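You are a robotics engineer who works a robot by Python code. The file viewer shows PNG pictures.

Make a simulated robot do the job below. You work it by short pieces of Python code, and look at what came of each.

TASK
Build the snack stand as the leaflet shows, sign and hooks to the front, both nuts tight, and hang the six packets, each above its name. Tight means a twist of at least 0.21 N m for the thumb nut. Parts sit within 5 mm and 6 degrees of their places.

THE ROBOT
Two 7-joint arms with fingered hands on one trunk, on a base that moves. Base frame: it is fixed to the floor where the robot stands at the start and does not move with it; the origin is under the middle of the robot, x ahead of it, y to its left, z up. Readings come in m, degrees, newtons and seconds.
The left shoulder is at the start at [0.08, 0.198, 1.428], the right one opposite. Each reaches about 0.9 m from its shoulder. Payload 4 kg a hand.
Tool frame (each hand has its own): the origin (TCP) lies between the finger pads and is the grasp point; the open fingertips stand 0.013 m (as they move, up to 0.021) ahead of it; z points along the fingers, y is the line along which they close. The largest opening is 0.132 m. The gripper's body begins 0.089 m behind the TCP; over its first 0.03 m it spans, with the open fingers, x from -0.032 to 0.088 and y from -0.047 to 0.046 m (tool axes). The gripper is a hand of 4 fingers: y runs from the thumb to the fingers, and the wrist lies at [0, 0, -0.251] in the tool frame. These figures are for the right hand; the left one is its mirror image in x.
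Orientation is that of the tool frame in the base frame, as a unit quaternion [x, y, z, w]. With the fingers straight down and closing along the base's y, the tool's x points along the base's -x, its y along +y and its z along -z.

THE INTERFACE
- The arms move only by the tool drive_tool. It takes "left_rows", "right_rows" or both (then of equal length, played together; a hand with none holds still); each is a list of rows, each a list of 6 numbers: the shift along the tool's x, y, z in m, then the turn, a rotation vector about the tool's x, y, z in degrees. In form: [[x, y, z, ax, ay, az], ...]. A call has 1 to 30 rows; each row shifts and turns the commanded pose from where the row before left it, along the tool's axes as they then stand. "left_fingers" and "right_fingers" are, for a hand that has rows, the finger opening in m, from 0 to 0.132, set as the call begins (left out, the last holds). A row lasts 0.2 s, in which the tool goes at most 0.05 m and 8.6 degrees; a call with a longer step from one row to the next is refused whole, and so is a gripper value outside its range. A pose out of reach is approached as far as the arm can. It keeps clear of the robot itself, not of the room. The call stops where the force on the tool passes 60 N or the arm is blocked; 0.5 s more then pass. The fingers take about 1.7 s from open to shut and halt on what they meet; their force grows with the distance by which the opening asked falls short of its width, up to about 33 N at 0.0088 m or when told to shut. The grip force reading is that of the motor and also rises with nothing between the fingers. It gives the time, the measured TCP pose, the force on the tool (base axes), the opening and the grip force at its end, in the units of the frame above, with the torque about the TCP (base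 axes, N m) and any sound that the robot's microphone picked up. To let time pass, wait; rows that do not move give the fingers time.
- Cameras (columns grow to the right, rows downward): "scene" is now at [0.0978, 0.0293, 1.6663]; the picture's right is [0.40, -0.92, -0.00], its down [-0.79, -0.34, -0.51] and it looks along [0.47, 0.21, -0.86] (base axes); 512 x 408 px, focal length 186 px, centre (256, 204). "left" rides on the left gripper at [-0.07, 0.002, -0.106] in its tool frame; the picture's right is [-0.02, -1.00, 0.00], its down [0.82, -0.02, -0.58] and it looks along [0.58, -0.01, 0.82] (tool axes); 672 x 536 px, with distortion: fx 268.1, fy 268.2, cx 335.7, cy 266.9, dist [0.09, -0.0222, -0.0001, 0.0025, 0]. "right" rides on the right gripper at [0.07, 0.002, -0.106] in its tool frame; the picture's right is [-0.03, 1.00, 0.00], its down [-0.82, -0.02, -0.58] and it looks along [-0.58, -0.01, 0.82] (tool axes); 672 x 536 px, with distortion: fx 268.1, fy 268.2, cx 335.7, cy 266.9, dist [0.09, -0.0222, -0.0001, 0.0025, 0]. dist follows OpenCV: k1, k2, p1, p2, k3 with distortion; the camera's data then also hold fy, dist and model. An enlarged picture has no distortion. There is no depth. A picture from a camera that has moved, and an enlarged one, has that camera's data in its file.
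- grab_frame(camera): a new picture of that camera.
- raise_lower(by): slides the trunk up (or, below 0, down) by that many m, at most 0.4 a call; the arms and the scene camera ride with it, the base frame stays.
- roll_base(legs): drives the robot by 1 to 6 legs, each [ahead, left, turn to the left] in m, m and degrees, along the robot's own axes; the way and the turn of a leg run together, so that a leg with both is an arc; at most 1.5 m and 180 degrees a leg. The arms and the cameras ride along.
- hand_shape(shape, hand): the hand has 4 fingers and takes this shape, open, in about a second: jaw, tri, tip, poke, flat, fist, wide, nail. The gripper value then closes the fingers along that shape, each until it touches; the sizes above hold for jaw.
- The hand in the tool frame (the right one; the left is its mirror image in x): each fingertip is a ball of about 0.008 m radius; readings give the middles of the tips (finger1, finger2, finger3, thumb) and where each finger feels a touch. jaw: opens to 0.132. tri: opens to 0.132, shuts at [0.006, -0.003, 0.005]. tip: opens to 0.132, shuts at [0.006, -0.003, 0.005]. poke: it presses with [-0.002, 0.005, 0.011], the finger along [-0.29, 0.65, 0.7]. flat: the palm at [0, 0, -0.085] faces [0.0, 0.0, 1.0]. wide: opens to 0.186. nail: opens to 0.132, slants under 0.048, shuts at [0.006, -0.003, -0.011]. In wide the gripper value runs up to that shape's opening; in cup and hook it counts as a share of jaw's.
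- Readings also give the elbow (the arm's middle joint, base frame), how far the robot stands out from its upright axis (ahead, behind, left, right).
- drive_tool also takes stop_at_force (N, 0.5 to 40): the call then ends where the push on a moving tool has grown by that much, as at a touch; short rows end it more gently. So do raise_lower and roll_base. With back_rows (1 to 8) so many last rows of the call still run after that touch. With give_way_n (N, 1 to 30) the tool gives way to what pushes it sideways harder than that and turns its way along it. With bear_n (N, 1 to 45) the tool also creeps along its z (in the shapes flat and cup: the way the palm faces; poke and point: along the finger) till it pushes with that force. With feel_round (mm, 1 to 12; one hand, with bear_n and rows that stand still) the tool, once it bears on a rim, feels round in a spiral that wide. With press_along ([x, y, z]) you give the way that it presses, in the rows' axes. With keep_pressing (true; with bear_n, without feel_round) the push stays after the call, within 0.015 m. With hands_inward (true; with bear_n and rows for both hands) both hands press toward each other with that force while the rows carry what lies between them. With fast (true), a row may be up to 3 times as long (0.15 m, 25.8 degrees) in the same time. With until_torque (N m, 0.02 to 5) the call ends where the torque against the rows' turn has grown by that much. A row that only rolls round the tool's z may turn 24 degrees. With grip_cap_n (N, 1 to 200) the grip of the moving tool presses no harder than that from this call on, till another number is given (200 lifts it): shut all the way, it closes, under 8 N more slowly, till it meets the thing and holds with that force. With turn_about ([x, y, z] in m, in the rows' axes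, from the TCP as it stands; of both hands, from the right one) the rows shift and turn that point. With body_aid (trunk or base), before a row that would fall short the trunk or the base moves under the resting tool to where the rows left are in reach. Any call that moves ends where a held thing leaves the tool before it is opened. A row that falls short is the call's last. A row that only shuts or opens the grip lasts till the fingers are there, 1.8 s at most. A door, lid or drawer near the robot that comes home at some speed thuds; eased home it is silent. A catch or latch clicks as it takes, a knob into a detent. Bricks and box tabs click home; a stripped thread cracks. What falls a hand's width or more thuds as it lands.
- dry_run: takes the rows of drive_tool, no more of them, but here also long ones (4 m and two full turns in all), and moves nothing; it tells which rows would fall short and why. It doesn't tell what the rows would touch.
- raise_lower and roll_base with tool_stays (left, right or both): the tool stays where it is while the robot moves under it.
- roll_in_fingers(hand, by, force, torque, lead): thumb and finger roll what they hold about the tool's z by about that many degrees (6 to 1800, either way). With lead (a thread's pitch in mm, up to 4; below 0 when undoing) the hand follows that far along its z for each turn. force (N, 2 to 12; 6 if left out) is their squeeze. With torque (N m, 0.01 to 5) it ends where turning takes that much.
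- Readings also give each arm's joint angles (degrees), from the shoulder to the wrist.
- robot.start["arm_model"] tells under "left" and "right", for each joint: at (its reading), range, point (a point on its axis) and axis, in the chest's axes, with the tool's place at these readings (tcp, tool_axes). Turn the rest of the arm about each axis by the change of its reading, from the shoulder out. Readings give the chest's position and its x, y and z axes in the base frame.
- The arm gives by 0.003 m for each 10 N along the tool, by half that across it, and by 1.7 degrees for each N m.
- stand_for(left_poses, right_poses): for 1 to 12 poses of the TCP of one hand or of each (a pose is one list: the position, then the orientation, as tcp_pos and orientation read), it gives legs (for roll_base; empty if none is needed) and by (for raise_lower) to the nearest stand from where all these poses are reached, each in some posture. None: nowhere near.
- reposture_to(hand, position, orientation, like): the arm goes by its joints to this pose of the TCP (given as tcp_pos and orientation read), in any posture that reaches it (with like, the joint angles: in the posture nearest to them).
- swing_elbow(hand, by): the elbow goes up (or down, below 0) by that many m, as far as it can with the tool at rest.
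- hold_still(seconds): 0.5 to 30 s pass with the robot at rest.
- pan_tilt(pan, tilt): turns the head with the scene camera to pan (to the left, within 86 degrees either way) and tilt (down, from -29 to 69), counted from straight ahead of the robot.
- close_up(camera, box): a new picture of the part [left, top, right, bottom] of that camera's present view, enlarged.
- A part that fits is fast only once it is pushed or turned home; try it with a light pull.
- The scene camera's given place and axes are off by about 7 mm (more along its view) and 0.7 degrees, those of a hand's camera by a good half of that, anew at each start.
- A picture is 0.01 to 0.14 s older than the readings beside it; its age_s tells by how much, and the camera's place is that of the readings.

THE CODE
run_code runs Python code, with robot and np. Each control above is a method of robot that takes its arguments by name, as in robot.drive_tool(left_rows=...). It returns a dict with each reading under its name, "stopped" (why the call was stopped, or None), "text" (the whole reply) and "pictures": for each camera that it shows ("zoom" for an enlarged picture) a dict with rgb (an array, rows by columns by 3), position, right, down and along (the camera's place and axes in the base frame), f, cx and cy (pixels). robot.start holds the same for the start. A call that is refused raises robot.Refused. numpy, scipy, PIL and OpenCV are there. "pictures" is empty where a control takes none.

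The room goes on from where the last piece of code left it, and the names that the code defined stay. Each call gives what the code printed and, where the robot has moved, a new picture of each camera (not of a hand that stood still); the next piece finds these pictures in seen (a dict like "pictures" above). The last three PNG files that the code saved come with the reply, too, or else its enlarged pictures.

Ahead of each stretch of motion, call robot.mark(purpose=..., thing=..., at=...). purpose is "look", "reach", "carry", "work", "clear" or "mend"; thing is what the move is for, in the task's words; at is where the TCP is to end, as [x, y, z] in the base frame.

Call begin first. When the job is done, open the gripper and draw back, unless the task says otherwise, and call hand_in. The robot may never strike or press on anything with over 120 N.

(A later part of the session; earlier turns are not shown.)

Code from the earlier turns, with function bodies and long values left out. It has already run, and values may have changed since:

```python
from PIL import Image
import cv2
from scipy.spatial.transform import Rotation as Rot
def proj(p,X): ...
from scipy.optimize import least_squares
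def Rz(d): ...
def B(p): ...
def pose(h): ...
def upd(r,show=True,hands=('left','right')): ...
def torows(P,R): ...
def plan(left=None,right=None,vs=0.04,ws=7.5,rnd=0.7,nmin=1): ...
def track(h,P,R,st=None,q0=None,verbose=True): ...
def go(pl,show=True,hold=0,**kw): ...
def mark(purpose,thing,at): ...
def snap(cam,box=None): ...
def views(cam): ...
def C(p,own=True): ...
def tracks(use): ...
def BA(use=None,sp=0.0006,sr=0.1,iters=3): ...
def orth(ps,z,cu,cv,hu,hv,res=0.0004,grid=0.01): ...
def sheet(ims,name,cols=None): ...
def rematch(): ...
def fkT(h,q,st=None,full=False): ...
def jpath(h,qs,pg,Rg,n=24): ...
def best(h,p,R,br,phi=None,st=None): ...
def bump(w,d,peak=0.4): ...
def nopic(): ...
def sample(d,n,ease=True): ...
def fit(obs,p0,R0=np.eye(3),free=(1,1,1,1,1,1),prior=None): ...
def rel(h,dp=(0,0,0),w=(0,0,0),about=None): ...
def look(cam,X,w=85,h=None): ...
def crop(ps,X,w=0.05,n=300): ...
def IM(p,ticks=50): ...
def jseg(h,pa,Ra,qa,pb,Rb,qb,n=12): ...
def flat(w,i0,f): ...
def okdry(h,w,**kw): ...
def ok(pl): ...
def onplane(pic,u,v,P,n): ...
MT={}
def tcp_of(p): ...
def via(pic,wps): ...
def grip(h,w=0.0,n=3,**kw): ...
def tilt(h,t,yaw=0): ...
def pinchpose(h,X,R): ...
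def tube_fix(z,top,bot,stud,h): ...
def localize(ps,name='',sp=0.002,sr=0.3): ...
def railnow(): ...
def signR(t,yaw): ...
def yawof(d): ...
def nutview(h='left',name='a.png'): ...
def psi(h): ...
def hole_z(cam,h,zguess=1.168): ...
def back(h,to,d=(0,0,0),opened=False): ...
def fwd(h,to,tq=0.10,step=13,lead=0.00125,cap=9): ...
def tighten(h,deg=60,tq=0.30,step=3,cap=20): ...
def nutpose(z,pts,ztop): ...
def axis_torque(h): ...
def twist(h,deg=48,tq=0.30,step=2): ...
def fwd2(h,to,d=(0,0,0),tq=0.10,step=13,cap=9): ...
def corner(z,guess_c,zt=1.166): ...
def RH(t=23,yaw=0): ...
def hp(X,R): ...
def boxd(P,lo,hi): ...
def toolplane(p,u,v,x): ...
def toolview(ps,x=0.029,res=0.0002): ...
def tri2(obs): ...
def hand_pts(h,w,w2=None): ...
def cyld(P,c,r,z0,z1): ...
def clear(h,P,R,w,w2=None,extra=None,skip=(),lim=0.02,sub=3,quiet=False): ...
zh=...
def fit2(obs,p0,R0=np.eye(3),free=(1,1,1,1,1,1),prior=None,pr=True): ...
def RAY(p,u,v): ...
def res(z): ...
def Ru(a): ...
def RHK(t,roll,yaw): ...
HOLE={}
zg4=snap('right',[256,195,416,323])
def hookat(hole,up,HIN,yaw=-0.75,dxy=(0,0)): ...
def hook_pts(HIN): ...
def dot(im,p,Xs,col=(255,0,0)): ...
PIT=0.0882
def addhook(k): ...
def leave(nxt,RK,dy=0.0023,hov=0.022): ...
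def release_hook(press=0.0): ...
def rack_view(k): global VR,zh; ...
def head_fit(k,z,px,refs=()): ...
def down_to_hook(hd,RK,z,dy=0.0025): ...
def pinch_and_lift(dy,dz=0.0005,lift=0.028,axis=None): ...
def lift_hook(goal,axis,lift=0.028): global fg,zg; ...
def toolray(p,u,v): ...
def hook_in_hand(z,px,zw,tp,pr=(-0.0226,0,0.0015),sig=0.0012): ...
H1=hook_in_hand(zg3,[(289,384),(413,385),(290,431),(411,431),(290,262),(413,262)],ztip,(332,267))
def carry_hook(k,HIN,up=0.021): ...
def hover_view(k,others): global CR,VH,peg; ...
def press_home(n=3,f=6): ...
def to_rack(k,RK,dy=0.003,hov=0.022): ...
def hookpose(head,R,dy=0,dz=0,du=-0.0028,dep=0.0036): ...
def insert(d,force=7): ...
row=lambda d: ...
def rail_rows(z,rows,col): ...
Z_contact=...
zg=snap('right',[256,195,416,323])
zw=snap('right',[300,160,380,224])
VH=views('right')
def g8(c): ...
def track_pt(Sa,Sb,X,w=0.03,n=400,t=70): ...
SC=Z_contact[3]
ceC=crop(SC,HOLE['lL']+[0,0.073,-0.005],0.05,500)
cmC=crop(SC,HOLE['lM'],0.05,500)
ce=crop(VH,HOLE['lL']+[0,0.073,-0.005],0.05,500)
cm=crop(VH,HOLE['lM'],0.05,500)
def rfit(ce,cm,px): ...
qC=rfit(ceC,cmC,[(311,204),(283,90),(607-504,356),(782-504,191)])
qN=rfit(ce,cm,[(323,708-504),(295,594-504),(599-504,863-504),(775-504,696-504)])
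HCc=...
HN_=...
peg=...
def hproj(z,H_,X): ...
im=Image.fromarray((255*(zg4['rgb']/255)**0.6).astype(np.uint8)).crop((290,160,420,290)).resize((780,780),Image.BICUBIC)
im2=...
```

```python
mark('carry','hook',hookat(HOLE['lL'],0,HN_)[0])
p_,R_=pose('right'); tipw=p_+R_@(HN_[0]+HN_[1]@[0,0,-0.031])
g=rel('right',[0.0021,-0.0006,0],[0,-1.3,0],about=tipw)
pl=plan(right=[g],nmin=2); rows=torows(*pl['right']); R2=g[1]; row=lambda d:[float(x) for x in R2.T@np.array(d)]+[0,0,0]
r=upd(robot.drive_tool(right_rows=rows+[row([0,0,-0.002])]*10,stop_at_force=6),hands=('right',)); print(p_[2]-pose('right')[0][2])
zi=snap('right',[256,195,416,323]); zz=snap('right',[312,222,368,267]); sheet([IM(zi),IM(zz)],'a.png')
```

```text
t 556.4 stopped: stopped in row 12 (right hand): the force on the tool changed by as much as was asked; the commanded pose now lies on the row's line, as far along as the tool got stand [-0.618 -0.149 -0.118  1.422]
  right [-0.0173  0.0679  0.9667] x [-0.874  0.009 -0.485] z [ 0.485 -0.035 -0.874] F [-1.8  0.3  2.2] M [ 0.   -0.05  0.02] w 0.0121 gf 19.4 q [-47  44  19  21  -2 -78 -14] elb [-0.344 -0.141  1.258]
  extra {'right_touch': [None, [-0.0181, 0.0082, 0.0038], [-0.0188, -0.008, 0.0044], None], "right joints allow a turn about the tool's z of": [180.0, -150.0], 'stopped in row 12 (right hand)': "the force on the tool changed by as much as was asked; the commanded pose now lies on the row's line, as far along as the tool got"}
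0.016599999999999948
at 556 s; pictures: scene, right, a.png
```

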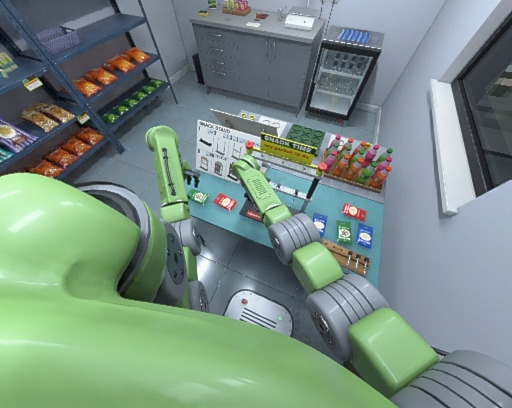

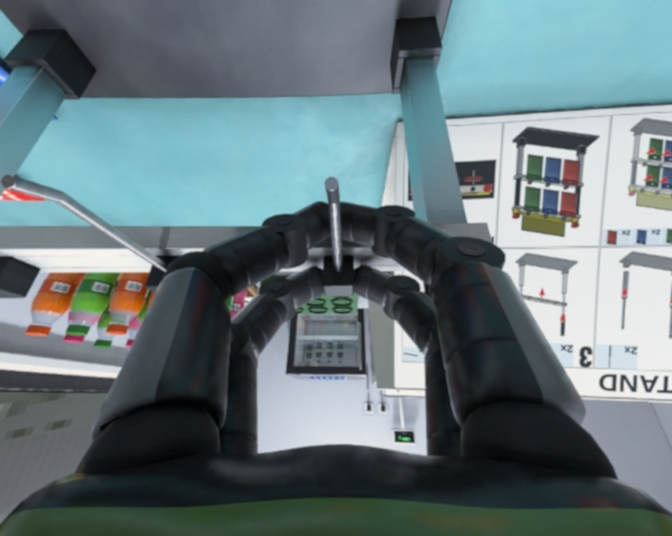

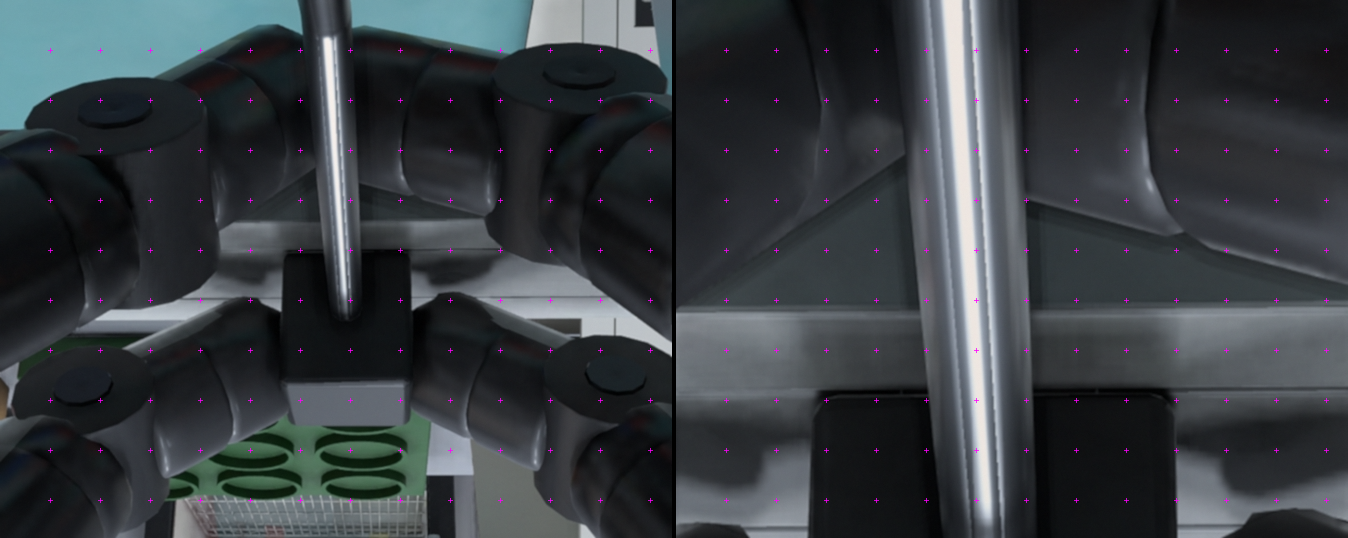

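```python
def fb_width(zz,dr=(25,60)):
    "width of the head near its lower front edge in the 12x view, by hand-read columns"
    pass
CAMT=MT['right'][0]; D3=np.linalg.norm(np.array([-0.0198,0,-0.001])-toolray(zg,346,400)[0]); print(D3)
addhook('lL')
def hookpose(head,R,dy=0,dz=0,du=-0.0055,dep=0.0036):
    p,R=hp(np.array(head)+[du,0,-dep+dz],R); return (p+R[:,1]*dy,R)
HK=[np.array([-0.1022,-0.3263,0.7904])+k*np.array([-0.0016,-0.0386,0]) for k in range(6)]
RK=RHK(28,4.5,-2.5)
r=release_hook(0.001)
def to_rack(k,RK,dy=0.003,hov=0.022):
    p_,R_=pose('right'); g=hookpose(HK[k],RK,dy,hov); mark('reach','hook',hookpose(HK[k],RK)[0])
    if p_[1]>-0.09: w=[(p_+[-0.03,-0.04,0.006],R_),(np.array([-0.11,-0.14,p_[2]+0.002]),R_)]
    else: w=[(np.array([-0.10,p_[1]-0.05,p_[2]+0.002]),R_)]
    if p_[2]>1.1: w.append((np.array([-0.125,-0.26,1.07]),R_))
    w+=[(np.array([g[0][0],g[0][1]+0.04,0.89]),RK),g]
    pl=plan(right=w,vs=0.042,rnd=0.6); c=clear('right',*pl['right'],0.022,lim=0.015)
    if ok(pl) and all(v[0]>0.005 for v in c.values()): return go(pl,hold=2)
    print('not run')
r=to_rack(3,RK)
if r: rack_view(3)
```

```text
0.14042289320023324
  clearance: lrail 4mm@0.0 [-18  19   5]; headlL 3mm@0.0 [-18  19   5]; postL 1mm@0.0 [-18  40 -28]
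t 558.0 stopped: None stand [-0.617 -0.149 -0.118  1.422]
  right [-0.0475  0.0691  1.0078] x [-0.875  0.007 -0.484] z [ 0.483 -0.033 -0.875] F [-0.3 -0.6 -0.6] M [-0.03  0.03 -0.01] w 0.0219 gf 0.0 q [-49  31  36  28   4 -92 -11] elb [-0.373 -0.157  1.245]
  extra {"right joints allow a turn about the tool's z of": [180.0, -160.0]}
  clearance: wirelL 12mm@0.7 [18 19  5]
t 562.3 stopped: None stand [-0.617 -0.152 -0.118  1.422]
  right [-0.1344 -0.4413  0.8071] x [-0.885  0.001 -0.466] z [ 0.464 -0.093 -0.881] F [ 0.3 -0.6 -0.3] M [ 0.01 -0.   -0.02] w 0.0219 gf 0.1 q [ 13 -27  43  64  17 -60 -86] elb [-0.539 -0.352  1.12 ]
  extra {'left_mean force': [0.15, 0.03, 0.02], 'right_mean force': [-0.24, -0.14, -0.18], "right joints allow a turn about the tool's z of": [260.0, -80.0]}
[[295, 326], [411, 331], [301, 380], [408, 385], [305, 224], [416, 228]]
at 562 s; pictures: scene, right, a.png
```

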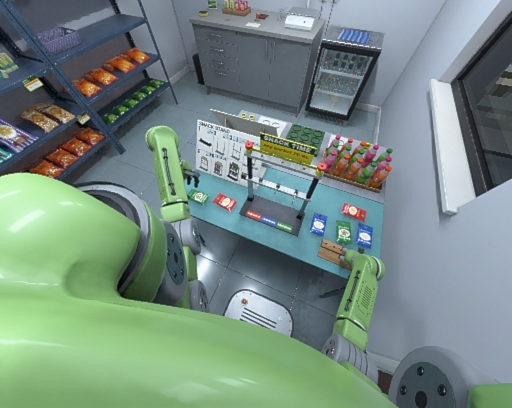

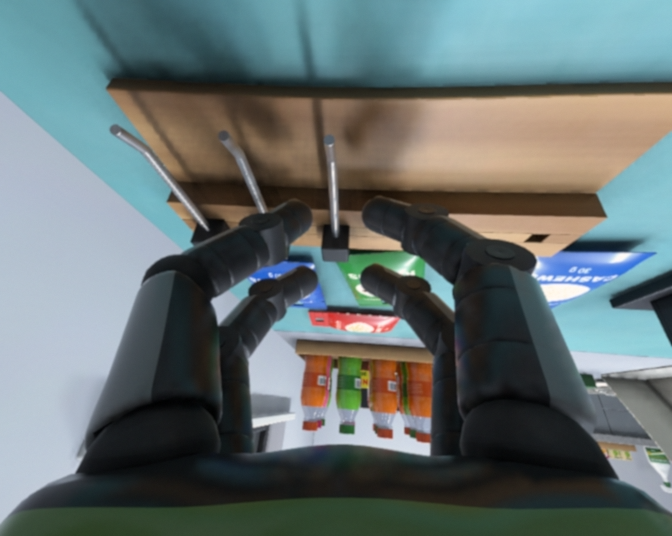

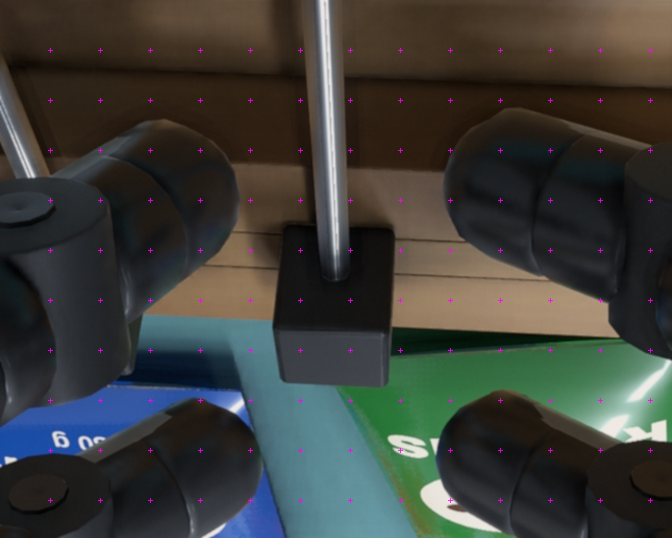

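```python
c,hd=head_fit(3,zh,[(274,328),(390,332),(281,382),(388,386),(284,226),(394,229)])
zg=down_to_hook(hd,RK,zh,dy=0.0035)
```

```text
head [-0.107  -0.4448  0.7904] picture offset [-0.1  0.3 -0.3] max res 0.9
t 563.9 stopped: None stand [-0.617 -0.151 -0.113  1.422]
  right [-0.1295 -0.4422  0.7836] x [-0.885 -0.001 -0.466] z [ 0.464 -0.093 -0.881] F [-0.7  0.3  0.4] M [-0.01 -0.01 -0.05] w 0.022 gf 0.1 q [ 13 -23  39  60  16 -55 -88] elb [-0.528 -0.354  1.115]
  extra {'right_touch': [None, None, [-0.0165, -0.0319, 0.0013], None], "right joints allow a turn about the tool's z of": [260.0, -80.0]}
at 564 s; pictures: scene, right, a.png
```

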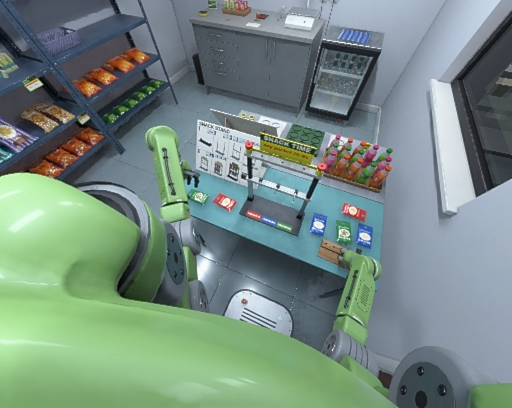

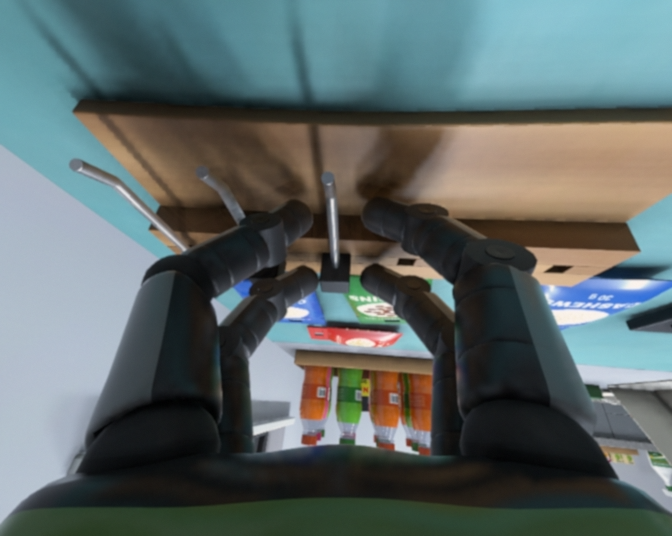

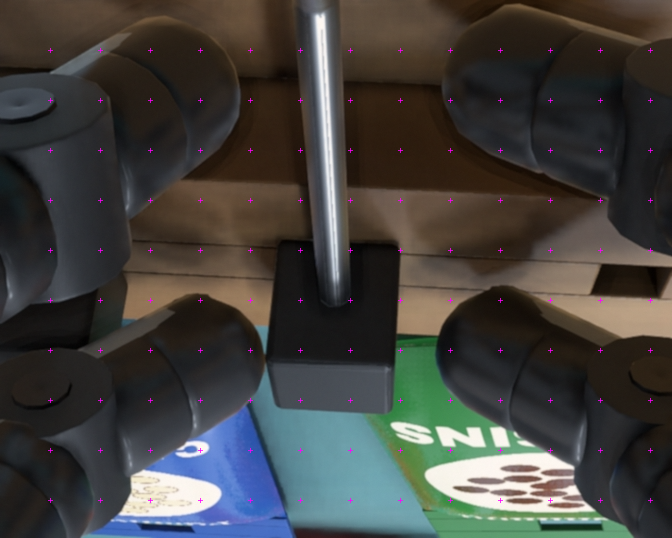

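```python
def lift_hook(goal,axis,lift=0.028):
    mark('carry','hook',goal); p_,R_=pose('right'); r=go(plan(right=[(p_+np.array(axis)*lift,R_)],vs=0.009),hold=1,stop_at_force=8)
    global zg,zw,zz
    zg=snap('right',[256,195,416,323]); zw=snap('right',[300,150,380,214]); zz=snap('right',[312,222,368,267]); z2=dict(zz); z2['rgb']=(255*(zz['rgb']/255)**0.6).astype(np.uint8)
    sheet([IM(zg),IM(zw)],'a.png'); sheet([IM(z2)],'b.png')
r=pinch_and_lift(-0.0022,-0.001)
if r: lift_hook(hookpose(HOLE['uL']+[0,0,0.017],RH(26,-0.75))[0],Rz(-2.5)@Ru(-3)@np.array([-0.02,0,1]))
```

```text
t 565.5 stopped: None stand [-0.617 -0.152 -0.118  1.422]
  right [-0.1284 -0.4433  0.7827] x [-0.886  0.001 -0.464] z [ 0.462 -0.093 -0.882] F [-0.5  0.3  0.2] M [-0.03 -0.   -0.01] w 0.0121 gf 18.9 q [ 14 -23  39  59  16 -55 -88] elb [-0.525 -0.351  1.115]
  extra {'left_mean force': [0.15, 0.18, -0.12], 'right_mean force': [0.29, 0.12, 0.14], 'right_touch': [None, [-0.0182, 0.0087, 0.005], [-0.0189, -0.0096, 0.004], None], "right joints allow a turn about the tool's z of": [260.0, -80.0]}
t 567.2 stopped: None stand [-0.617 -0.152 -0.118  1.422]
  right [-0.129  -0.4412  0.8093] x [-0.885  0.001 -0.466] z [ 0.464 -0.093 -0.881] F [-0.   0.3 -0.3] M [-0.02 -0.03  0.01] w 0.012 gf 18.8 q [ 13 -27  43  63  17 -60 -86] elb [-0.535 -0.349  1.119]
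  extra {'right_touch': [None, [-0.018, 0.0081, 0.0051], [-0.0189, -0.0097, 0.0047], None], "right joints allow a turn about the tool's z of": [260.0, -80.0]}
at 567 s; pictures: scene, right, a.png, b.png
```

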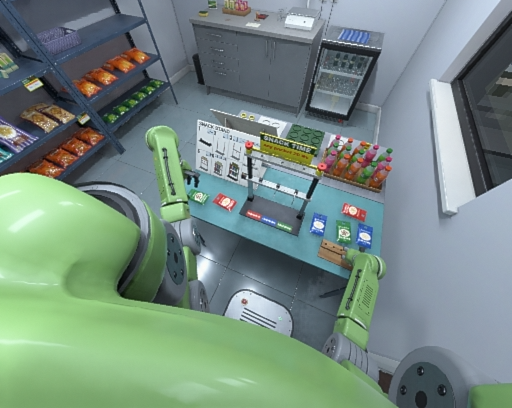

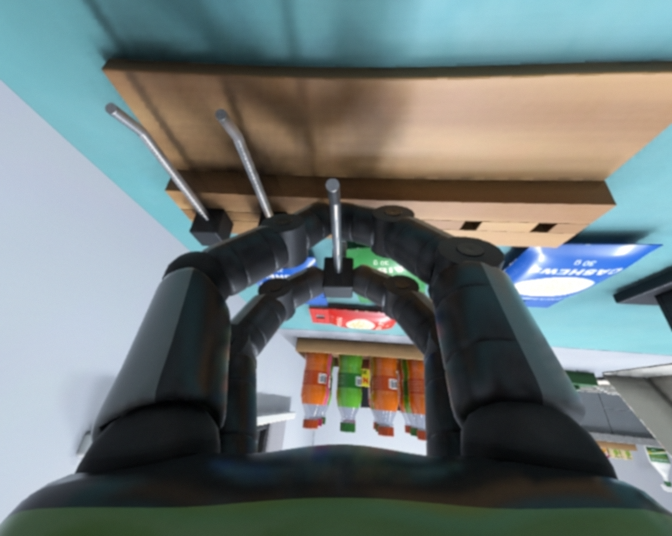

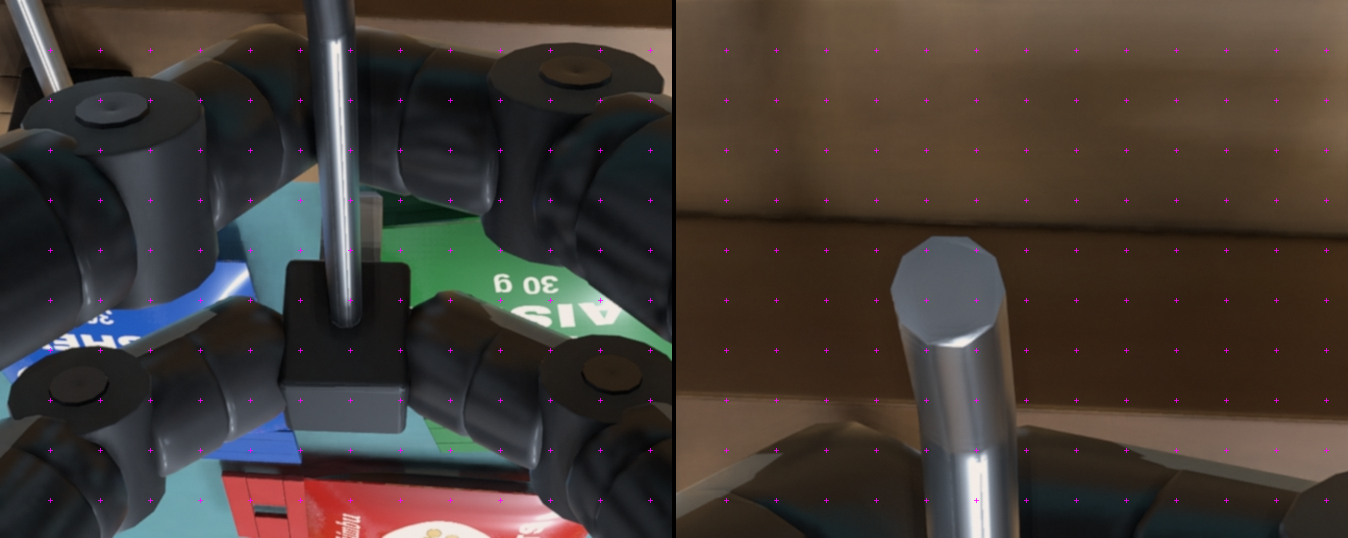

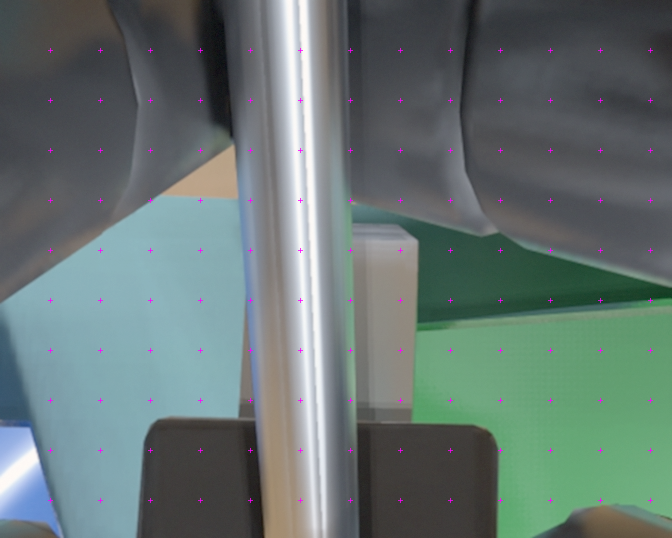

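```python
CAMO=toolray(zg,346,400)[0]
def calib(H_,W):
    d=H_[0]-CAMO; p=CAMO+d/np.linalg.norm(d)*D3*364/W; print('calibrated',np.round(p,4)); return (p,H_[1])
HIN=calib(hook_in_hand(zg,[(280,383),(407,386),(285,428),(405,432),(286,261),(411,264)],zw,(272,290),pr=(-0.0225,0,0.0015)),357)
for k in('uL','uM','uR'):
    for w_ in(0.012,0.019):
        g=hookat(HOLE[k],0,HIN); print(k,w_,end=''); clear('right',[g[0]],[g[1]],w_ if w_>0.013 else 0,w_,lim=0.008)
def carry_hook(k,HIN,up=0.019,run=True):
    g=hookat(HOLE[k],up,HIN); p_,R_=pose('right')
    w=[(np.array([-0.14,-0.30,1.0]),g[1]),(np.array([-0.115,min(g[0][1]-0.05,-0.15),g[0][2]+0.015]),g[1])]
    if g[0][1]>-0.08: w.append((g[0]+[-0.05,-0.015,0.015],g[1]))
    else: w[-1]=(g[0]+[-0.06,-0.015,0.008],g[1])
    w.append(g); pl=plan(right=w,vs=0.042); c=clear('right',*pl['right'],0.0,0.012,extra=hook_pts(HIN),lim=0.015); track('right',*pl['right'])
    if run and ok(pl) and all(v[0]>0.002 for v in c.values()): return go(pl,hold=2)
    print('not run')
carry_hook('uL',HIN,run=False)
```

```text
in hand [-0.023  -0.0009  0.0014] rot [-2.9  1.1  1.3] hand for upright [ -3.2 -27.1   0.6]
calibrated [-0.0223 -0.0009  0.0005]
uL 0.012  clearance: urail 4mm@0.0 [-18  14   5]; sign 8mm@0.0 [-18  14   5]; ringL 6mm@0.0 [-18  32 -18]; nutL -0mm@0.0 [-18  38 -32]
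uL 0.019  clearance: urail 4mm@0.0 [-18  18   5]; sign 8mm@0.0 [-18  18   5]; ringL 3mm@0.0 [-18  35 -18]; nutL -2mm@0.0 [-18  39 -28]
uM 0.012  clearance: urail 4mm@0.0 [-18  14   5]
uM 0.019  clearance: urail 4mm@0.0 [-18  18   5]
uR 0.012  clearance: urail 4mm@0.0 [-18  14   5]; nutR 4mm@0.0 [-18 -36 -28]
uR 0.019  clearance: urail 4mm@0.0 [-18  18   5]; ringR 7mm@0.0 [-18 -33 -13]; nutR 2mm@0.0 [-18 -39 -28]
  clearance: urail 8mm@19.0 [-10   1  24]; sign 6mm@19.0 [-18   0   8]; nutL 4mm@19.0 [-18  29 -13]
right ok, least margin 18 at 13 end q [ -47   45   35   29   15 -112  -10] phi [-12, -8, -4, 4, 12, 16, 20, 24, 28, 32, 36, 36, 36, 32, 28, 24, 20, 16, 12]
not run
at 567 s; pictures: none, as the robot has not moved
```

```python
mark('carry','hook',hookat(HOLE['uR'],0,HIN)[0])
def hover_view(k,others,end=None):
    global VH,peg,CR,zz
    VH=localize(views('right')); nopic(); pt,Rt=tcp_of(VH[0]); peg=pt+Rt@(HIN[0]+HIN[1]@[0,0,-0.0300]); print('peg shoulder',peg,'hole',HOLE[k])
    CR={o:crop(VH,HOLE[o],0.05,500) for o in [k]+others}; ims=[]
    for o,cp in CR.items():
        X_=[HOLE[o]+Rz(-0.65)@np.array([a,b,0]) for a in(-0.0065,0.0065) for b in(-0.0044,0.0044)]; print(o,np.round(proj(cp,np.array(X_))).astype(int).tolist())
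        ims.append(dot(IM(cp),cp,X_+([peg] if o==k else [])))
    for e in (end or []):
        o='uL' if e>0 else 'uR'; cp=crop(VH,HOLE[o]+[0,0.073*e,-0.005],0.05,500); CR['end%d'%e]=cp
        X_=[HOLE[o]+Rz(-0.65)@np.array([-0.014,0.0735*e,z]) for z in(0,-0.0135)]; print('end',e,np.round(proj(cp,np.array(X_))).astype(int).tolist()); ims.append(dot(IM(cp),cp,X_))
    sheet(ims,'a.png',2)
r=carry_hook('uR',HIN)
if r: hover_view('uR',['uM','uL'],[-1])
```

```text
clearance: urail 8mm@15.0 [-10   1  24]; nutR 8mm@15.0 [-18 -29 -13]; sign 8mm@15.0 [-18   0   8]
right ok, least margin 28 at 6 end q [ -33   12   56   56   29 -128  -19] phi [-12, -8, -4, 4, 8, 12, 16, 20, 24, 28, 32, 32, 32, 28, 28]
t 571.3 stopped: None stand [-0.617 -0.149 -0.118  1.421]
  right [-0.0261 -0.1075  1.1542] x [-0.888 -0.012 -0.459] z [ 0.459 -0.058 -0.887] F [-0.  -0.1 -0.3] M [ 0.    0.   -0.02] w 0.012 gf 18.8 q [ -33    6   74   41   24 -120  -22] elb [-0.384 -0.245  1.259]
  extra {'left_mean force': [-0.26, -0.14, 0.04], 'right_mean force': [0.15, 0.21, -0.35], 'right_touch': [None, [-0.0187, 0.0075, 0.005], [-0.0188, -0.0083, 0.0038], None], "right joints allow a turn about the tool's z of": [190.0, -150.0]}
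localize right 201 of 237 [-0.12  1.01  0.41  0.08 -0.07 -0.06]
peg shoulder [-0.0056 -0.1081  1.1347] hole [-0.0026 -0.1085  1.125 ]
uR [[203, 211], [294, 213], [209, 285], [294, 286]]
uM [[237, 211], [317, 218], [185, 281], [262, 286]]
uL [[262, 213], [323, 221], [178, 279], [239, 285]]
end -1 [[175, 204], [208, 91]]
at 571 s; pictures: scene, right, z.png, a.png
```

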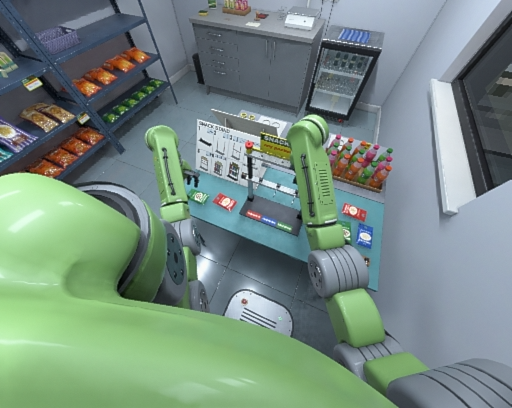

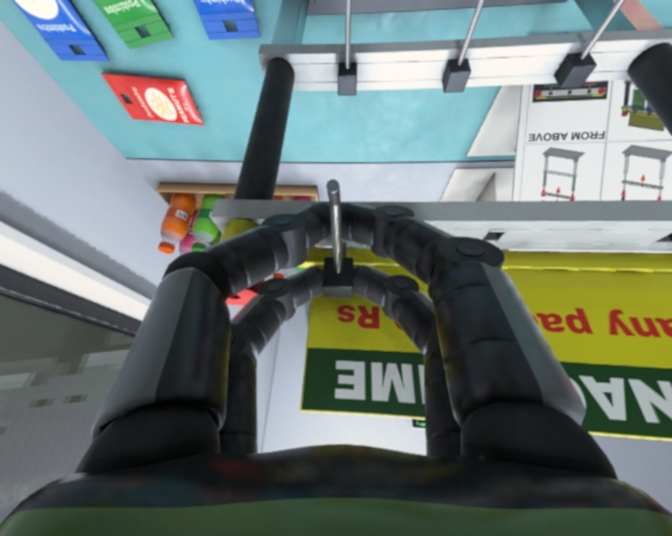

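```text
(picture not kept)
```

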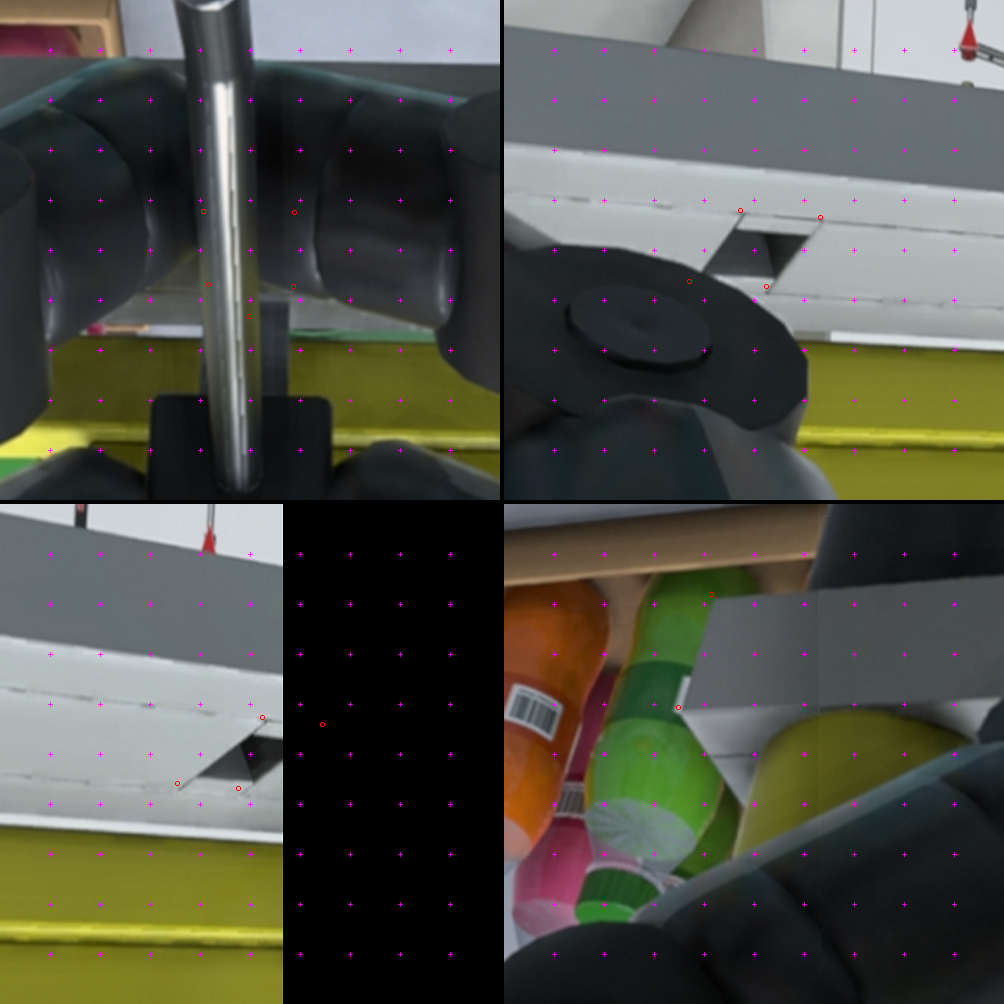

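```python
cm=CR['uM']; cl=CR['uL']; ce=CR['end-1']
obs=[(cm,745-504,213,(-0.0068,PIT-0.0044,0)),(cm,823-504,220,(-0.0068,PIT+0.0044,0)),(cm,766-504,294,(0.0068,PIT+0.0044,0)),(cl,267,720-504,(-0.0068,2*PIT-0.0044,0)),(cl,180,790-504,(0.0068,2*PIT-0.0044,0)),
     (ce,682-504,711-504,(-0.014,-0.0735,0)),(ce,716-504,599-504,(-0.014,-0.0735,-0.0135))]
q,qR=fit2(obs,HOLE['uR'],Rz(-0.7),prior=[0.01,0.01,0.01,0.003,0.0001,0.003])
HIN=(HIN[0]+[0,-0.0003,0],HIN[1])
def pegpos(z,H_): pt,Rt=tcp_of(z); return pt+Rt@(H_[0]+H_[1]@[0,0,-0.0300])
def refind(Sa,Sb,q,qR,feats):
    "feats: points in the rail frame that show well; gives the hole in set b"
    rs=[]
    for X_ in feats:
        (o,d),sc,a,b=track_pt(Sa,Sb,q+qR@np.array(X_),0.03,400,45); rs.append((o,d,qR@np.array(X_),sc))
    s=least_squares(lambda x:np.concatenate([np.cross(q+x+X_-o,d) for o,d,X_,sc in rs]),np.zeros(3),x_scale=0.01)
    print('  scores',np.round([r_[3] for r_ in rs],2),'res',np.round(np.linalg.norm(s.fun.reshape(-1,3),axis=1)*1000,2),'shift',np.round(s.x*1000,1)); return q+s.x
def stage(d,gap=0.0025):
    global VH2,zz
    p_,R_=pose('right'); r=go(plan(right=[(p_+[d[0],d[1],min(0,d[2]+gap)],R_)],vs=0.004),hold=2,stop_at_force=4)
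    VH2=views('right'); zz=snap('right',[312,222,368,267]); z2=dict(zz); z2['rgb']=(255*(zz['rgb']/255)**0.6).astype(np.uint8); sheet([IM(z2)],'a.png')
d=q-pegpos(VH[0],HIN); print(d); stage(d-[0.0005,0,0],0.0035)
q2=refind(VH,VH2,q,qR,[(-0.003,PIT+0.002,0),(-0.002,2*PIT-0.004,0),(-0.014,-0.0735,-0.0135)]); d=q2-pegpos(VH2[0],HIN); print('hole-peg',np.round(d*1000,2))
print(np.round(proj(C(zz),np.array([q2+qR@[0.0068,b,0] for b in(-0.0044,0.0044)]+[pegpos(zz,HIN)+[-0.004,b,0] for b in(-0.004,0.004)]))))
```

```text
fit [-0.0021 -0.1084  1.1252] rot [ 0.07  0.   -0.65] res mm [0.12 0.12 0.2  0.1  0.11 0.07 0.07]
[ 0.0035  0.0001 -0.0096]
t 572.3 stopped: None stand [-0.617 -0.149 -0.118  1.421]
  right [-0.0206 -0.1089  1.148 ] x [-0.889 -0.012 -0.457] z [ 0.457 -0.058 -0.887] F [ 0.6  1.  -0.1] M [-0.01 -0.01 -0.04] w 0.012 gf 18.3 q [ -32    6   72   41   23 -119  -22] elb [-0.379 -0.25   1.254]
  extra {'left_mean force': [0.32, 0.41, 0.07], 'right_mean force': [-0.01, -0.07, -0.15], 'right_touch': [None, [-0.018, 0.0073, 0.0046], [-0.0188, -0.0078, 0.0043], None], "right joints allow a turn about the tool's z of": [200.0, -150.0]}
  scores [0.99 0.56 0.95] res [3.4  4.98 2.91] shift [ 3.1 -1.9 -1.6]
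hole-peg [ 3.12 -0.33 -4.48]
[[245. 293.]
 [414. 297.]
 [242. 221.]
 [410. 223.]]
at 572 s; pictures: scene, right, a.png
```

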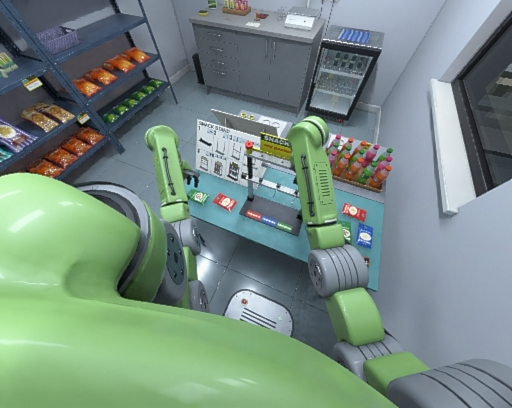

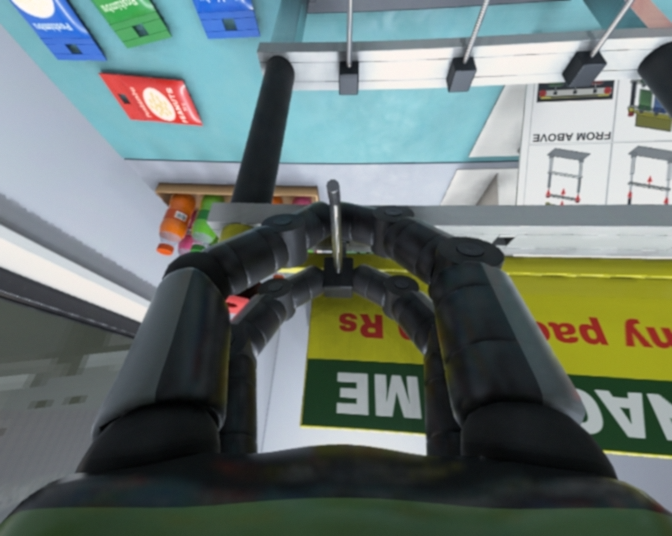

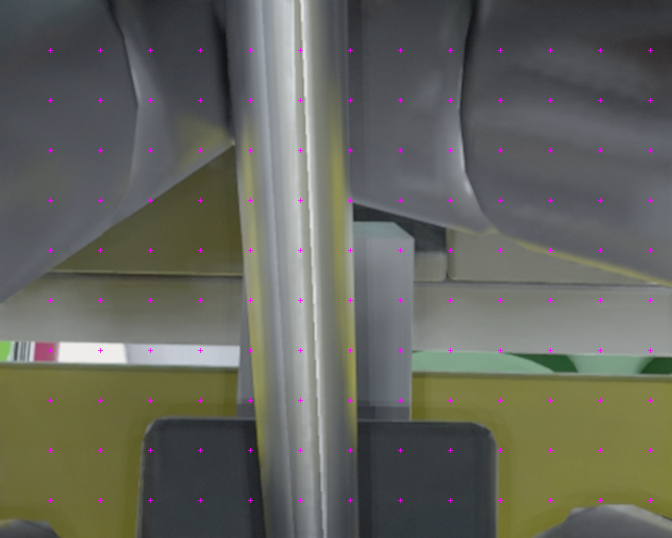

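```python
q2=refind(VH,VH2,q,qR,[(-0.003,PIT+0.002,0),(-0.014,-0.0735,-0.0135),(-0.014,-0.0735,0)]); d=q2-pegpos(VH2[0],HIN); print('hole-peg',np.round(d*1000,2))
print(np.round(proj(C(zz),np.array([q2+qR@[0.0068,b,0] for b in(-0.0044,0.0044)]+[pegpos(zz,HIN)+[-0.004,b,0] for b in(-0.004,0.004)]))))
```

```text
scores [0.99 0.95 0.79] res [0.31 1.11 0.88] shift [-0.9 -0.2 -0.6]
hole-peg [-0.84  1.38 -3.45]
[[274. 270.]
 [447. 274.]
 [242. 221.]
 [410. 223.]]
at 572 s; pictures: none, as the robot has not moved
```

```python
cm=crop(VH2,q2+qR@[0,PIT,0],0.04,500); ce=crop(VH2,q2+qR@[0,-0.073,-0.005],0.04,500)
Xm=[q2+qR@[a,PIT+b,0] for a in(-0.0068,0.0068) for b in(-0.0044,0.0044)]; Xe=[q2+qR@[-0.014,-0.0735,z] for z in(0,-0.0135)]
print(np.round(proj(cm,np.array(Xm))).tolist(),np.round(proj(ce,np.array(Xe))).tolist())
sheet([dot(IM(cm),cm,Xm),dot(IM(ce),ce,Xe)],'a.png')
```

```text
[[238.0, 200.0], [336.0, 209.0], [166.0, 290.0], [261.0, 296.0]] [[158.0, 201.0], [200.0, 58.0]]
at 572 s; pictures: a.png
```

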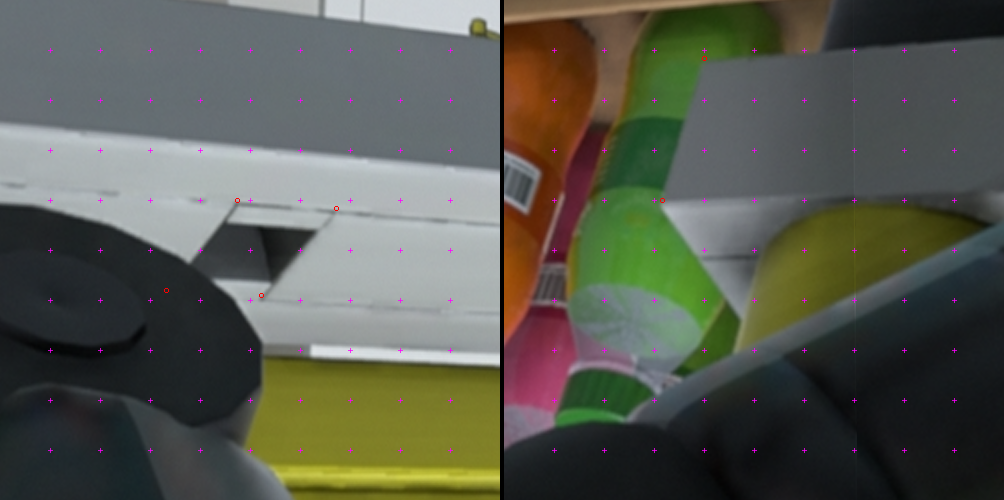

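```python
def push_in(d,f=6):
    global zi,zz
    p_,R_=pose('right'); row=lambda x:[float(y) for y in R_.T@np.array(x)]+[0,0,0]; n=int(np.ceil((0.013-d[2]+0.005)/0.0025))
    r=upd(robot.drive_tool(right_rows=[row([d[0],d[1],0]),row([0,0,-0.0012])]+[row([0,0,-0.0025])]*n,stop_at_force=f),hands=('right',)); print('sank',round(p_[2]-pose('right')[0][2],4),'expected',round(0.013-d[2],4))
    zi=snap('right',[256,195,416,323]); zz=snap('right',[312,222,368,267]); z2=dict(zz); z2['rgb']=(255*(zz['rgb']/255)**0.6).astype(np.uint8); sheet([IM(zi),IM(z2)],'a.png'); return r
r=push_in([-0.0009,0.0014,-0.0032])
```

```text
t 575.0 stopped: stopped in row 11 (right hand): the force on the tool changed by as much as was asked; the commanded pose now lies on the row's line, as far along as the tool got stand [-0.617 -0.148 -0.118  1.421]
  right [-0.0222 -0.1086  1.1316] x [-0.887 -0.012 -0.461] z [ 0.461 -0.054 -0.886] F [-0.6  0.4  3.7] M [ 0.01 -0.03  0.02] w 0.012 gf 19.1 q [ -32    5   71   42   22 -117  -24] elb [-0.382 -0.247  1.247]
  extra {'right_touch': [None, [-0.0177, 0.0083, 0.0045], [-0.0182, -0.0082, 0.0046], None], "right joints allow a turn about the tool's z of": [200.0, -150.0], 'stopped in row 11 (right hand)': "the force on the tool changed by as much as was asked; the commanded pose now lies on the row's line, as far along as the tool got"}
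sank 0.0164 expected 0.0162
at 575 s; pictures: scene, right, a.png
```

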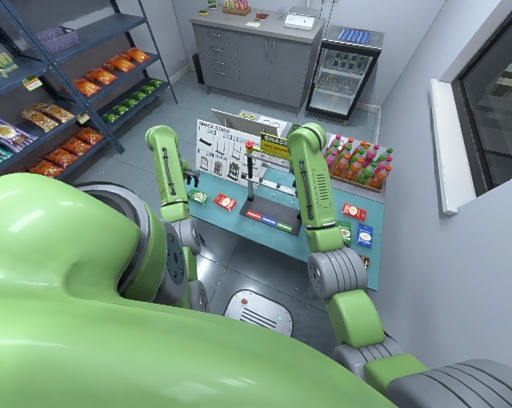

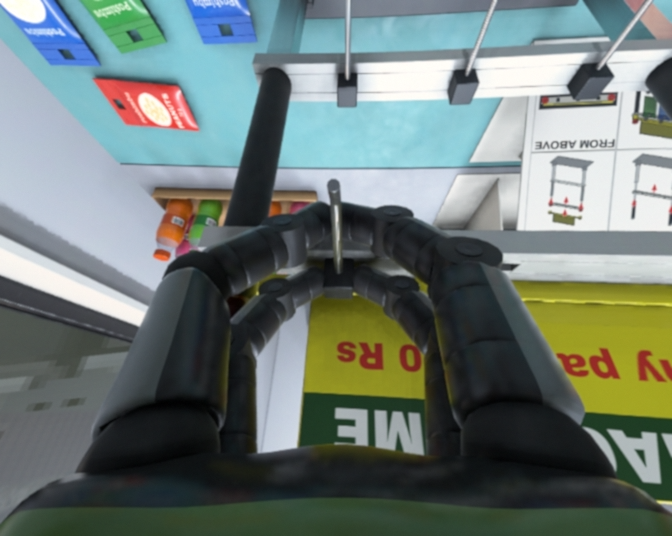

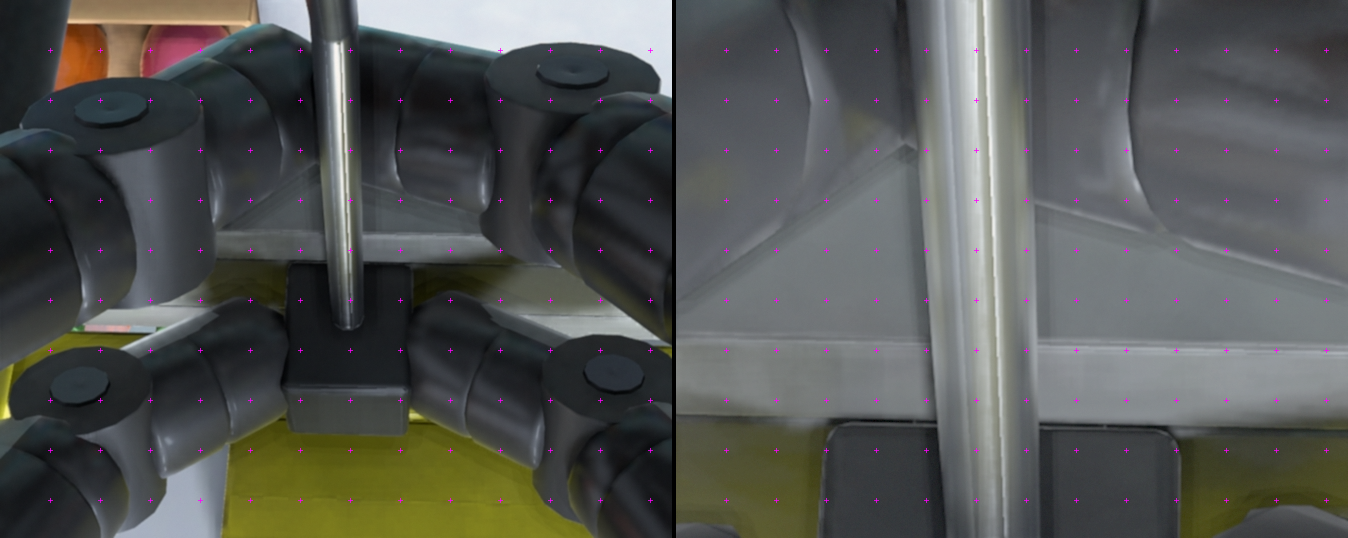

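```python
addhook('uR')
def release_hook(press=0.0,wd=0.020):
    p_,R_=pose('right'); w=[(p_+[-0.004,0,0.010],R_),(p_+[-0.032,0,0.040],R_)]
    mark('clear','hook',w[-1][0]); pl=plan(right=w,vs=0.02,rnd=0.4); clear('right',*pl['right'],wd,lim=0.008)
    up=[float(x) for x in R_.T@np.array([0,0,press])]+[0,0,0]
    return upd(robot.drive_tool(right_rows=[up]+torows(*pl['right']),right_fingers=wd),hands=('right',))
def to_rack(k,RK,dy=0.003,hov=0.022,wd=0.022):
    p_,R_=pose('right'); g=hookpose(HK[k],RK,dy,hov); mark('reach','hook',hookpose(HK[k],RK)[0])
    if p_[1]>-0.09: w=[(p_+[-0.03,-0.04,0.006],R_),(np.array([-0.11,-0.14,p_[2]+0.002]),R_)]
    else: w=[(np.array([-0.10,p_[1]-0.05,p_[2]+0.002]),R_)]
    if p_[2]>1.1: w.append((np.array([-0.125,-0.28,1.07]),R_))
    w+=[(np.array([g[0][0],g[0][1]+0.04,0.89]),RK),g]
    pl=plan(right=w,vs=0.042,rnd=0.6); c=clear('right',*pl['right'],wd,lim=0.015)
    if ok(pl) and all(v[0]>0.005 for v in c.values()): return go(pl,hold=2,right_fingers=wd)
    print('not run')
HK[4]=np.array([-0.1086,-0.4830,0.7904]); HK[5]=np.array([-0.1102,-0.5215,0.7904])
r=release_hook(0.001,0.0185); r=to_rack(4,RK)
if r: rack_view(4)
```

```text
clearance: urail 3mm@0.0 [-18  17   5]; headuR 1mm@0.0 [-18  17   5]; wireuR 6mm@1.3 [18 17  5]; ringR 7mm@0.0 [-18 -32 -13]; nutR 1mm@0.0 [-18 -39 -28]
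t 576.6 stopped: None stand [-0.617 -0.149 -0.118  1.421]
  right [-0.0529 -0.1086  1.1727] x [-0.887 -0.01  -0.461] z [ 0.461 -0.057 -0.886] F [ 0.4 -0.1  0. ] M [-0.02  0.01  0.01] w 0.0185 gf 0.1 q [ -34    0   80   43   26 -126  -18] elb [-0.402 -0.251  1.26 ]
  extra {"right joints allow a turn about the tool's z of": [190.0, -160.0], 'heard': 'thud'}
  clearance: wireuR 12mm@1.0 [18 19  5]
t 580.8 stopped: None stand [-0.618 -0.151 -0.118  1.418]
  right [-0.1339 -0.4778  0.8032] x [-0.887 -0.003 -0.461] z [ 0.46  -0.085 -0.884] F [0.9 0.2 0.1] M [-0.   -0.01  0.01] w 0.0216 gf 0.1 q [ 20 -24  41  63  22 -62 -95] elb [-0.529 -0.353  1.115]
  extra {'left_mean force': [-0.03, -0.11, -0.02], 'right_mean force': [0.08, -0.1, -0.49], "right joints allow a turn about the tool's z of": [270.0, -80.0], 'heard': 'thud'}
[[270, 329], [389, 334], [279, 385], [387, 389], [281, 226], [394, 230]]
at 581 s; pictures: scene, right, a.png
```

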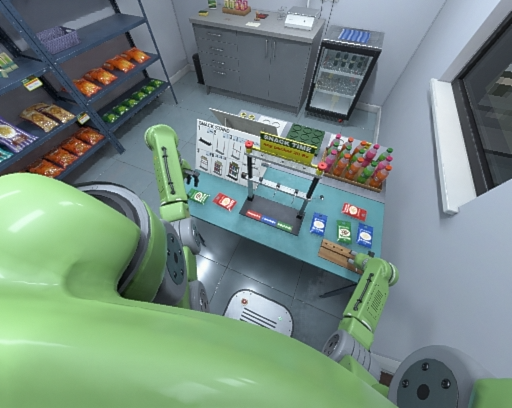

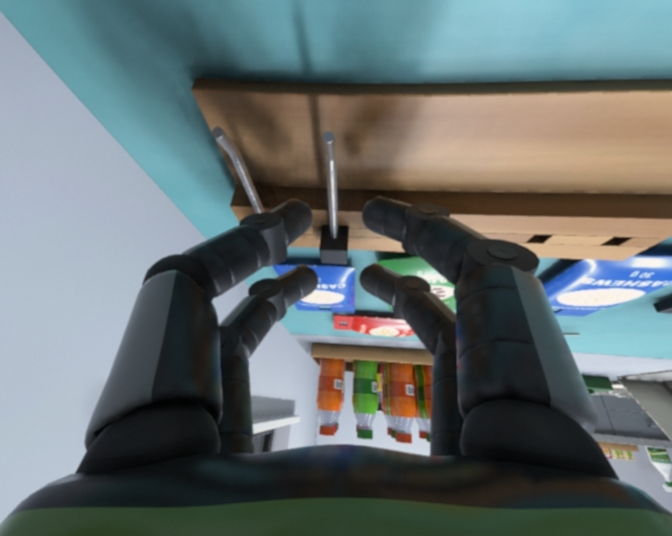

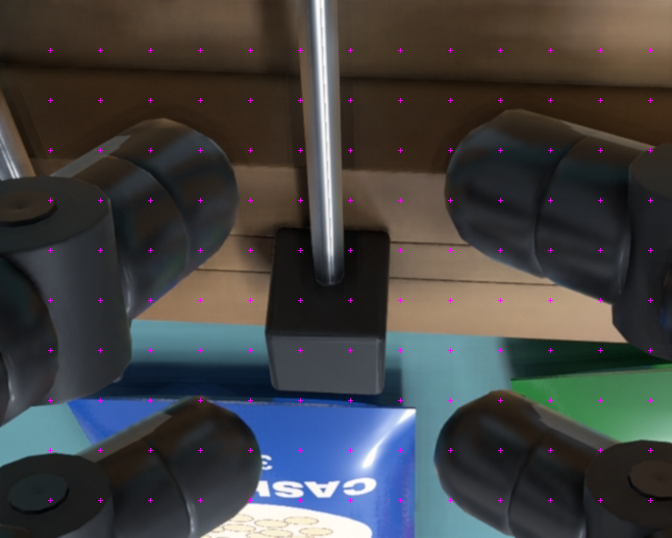

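```python
SV=localize(views('scene')); 
z1=snap('scene',[240,135,340,215]); z2=snap('scene',[290,175,350,223]); z3=snap('right',[520,290,630,378])
sheet([IM(z1,0),IM(z2,0)],'a.png'); sheet([IM(z3,0)],'b.png')
```

```text
localize scene 1013 of 1343 [-0.09  0.16  0.06 -0.01  0.01  0.01]
at 581 s; pictures: a.png, b.png
```

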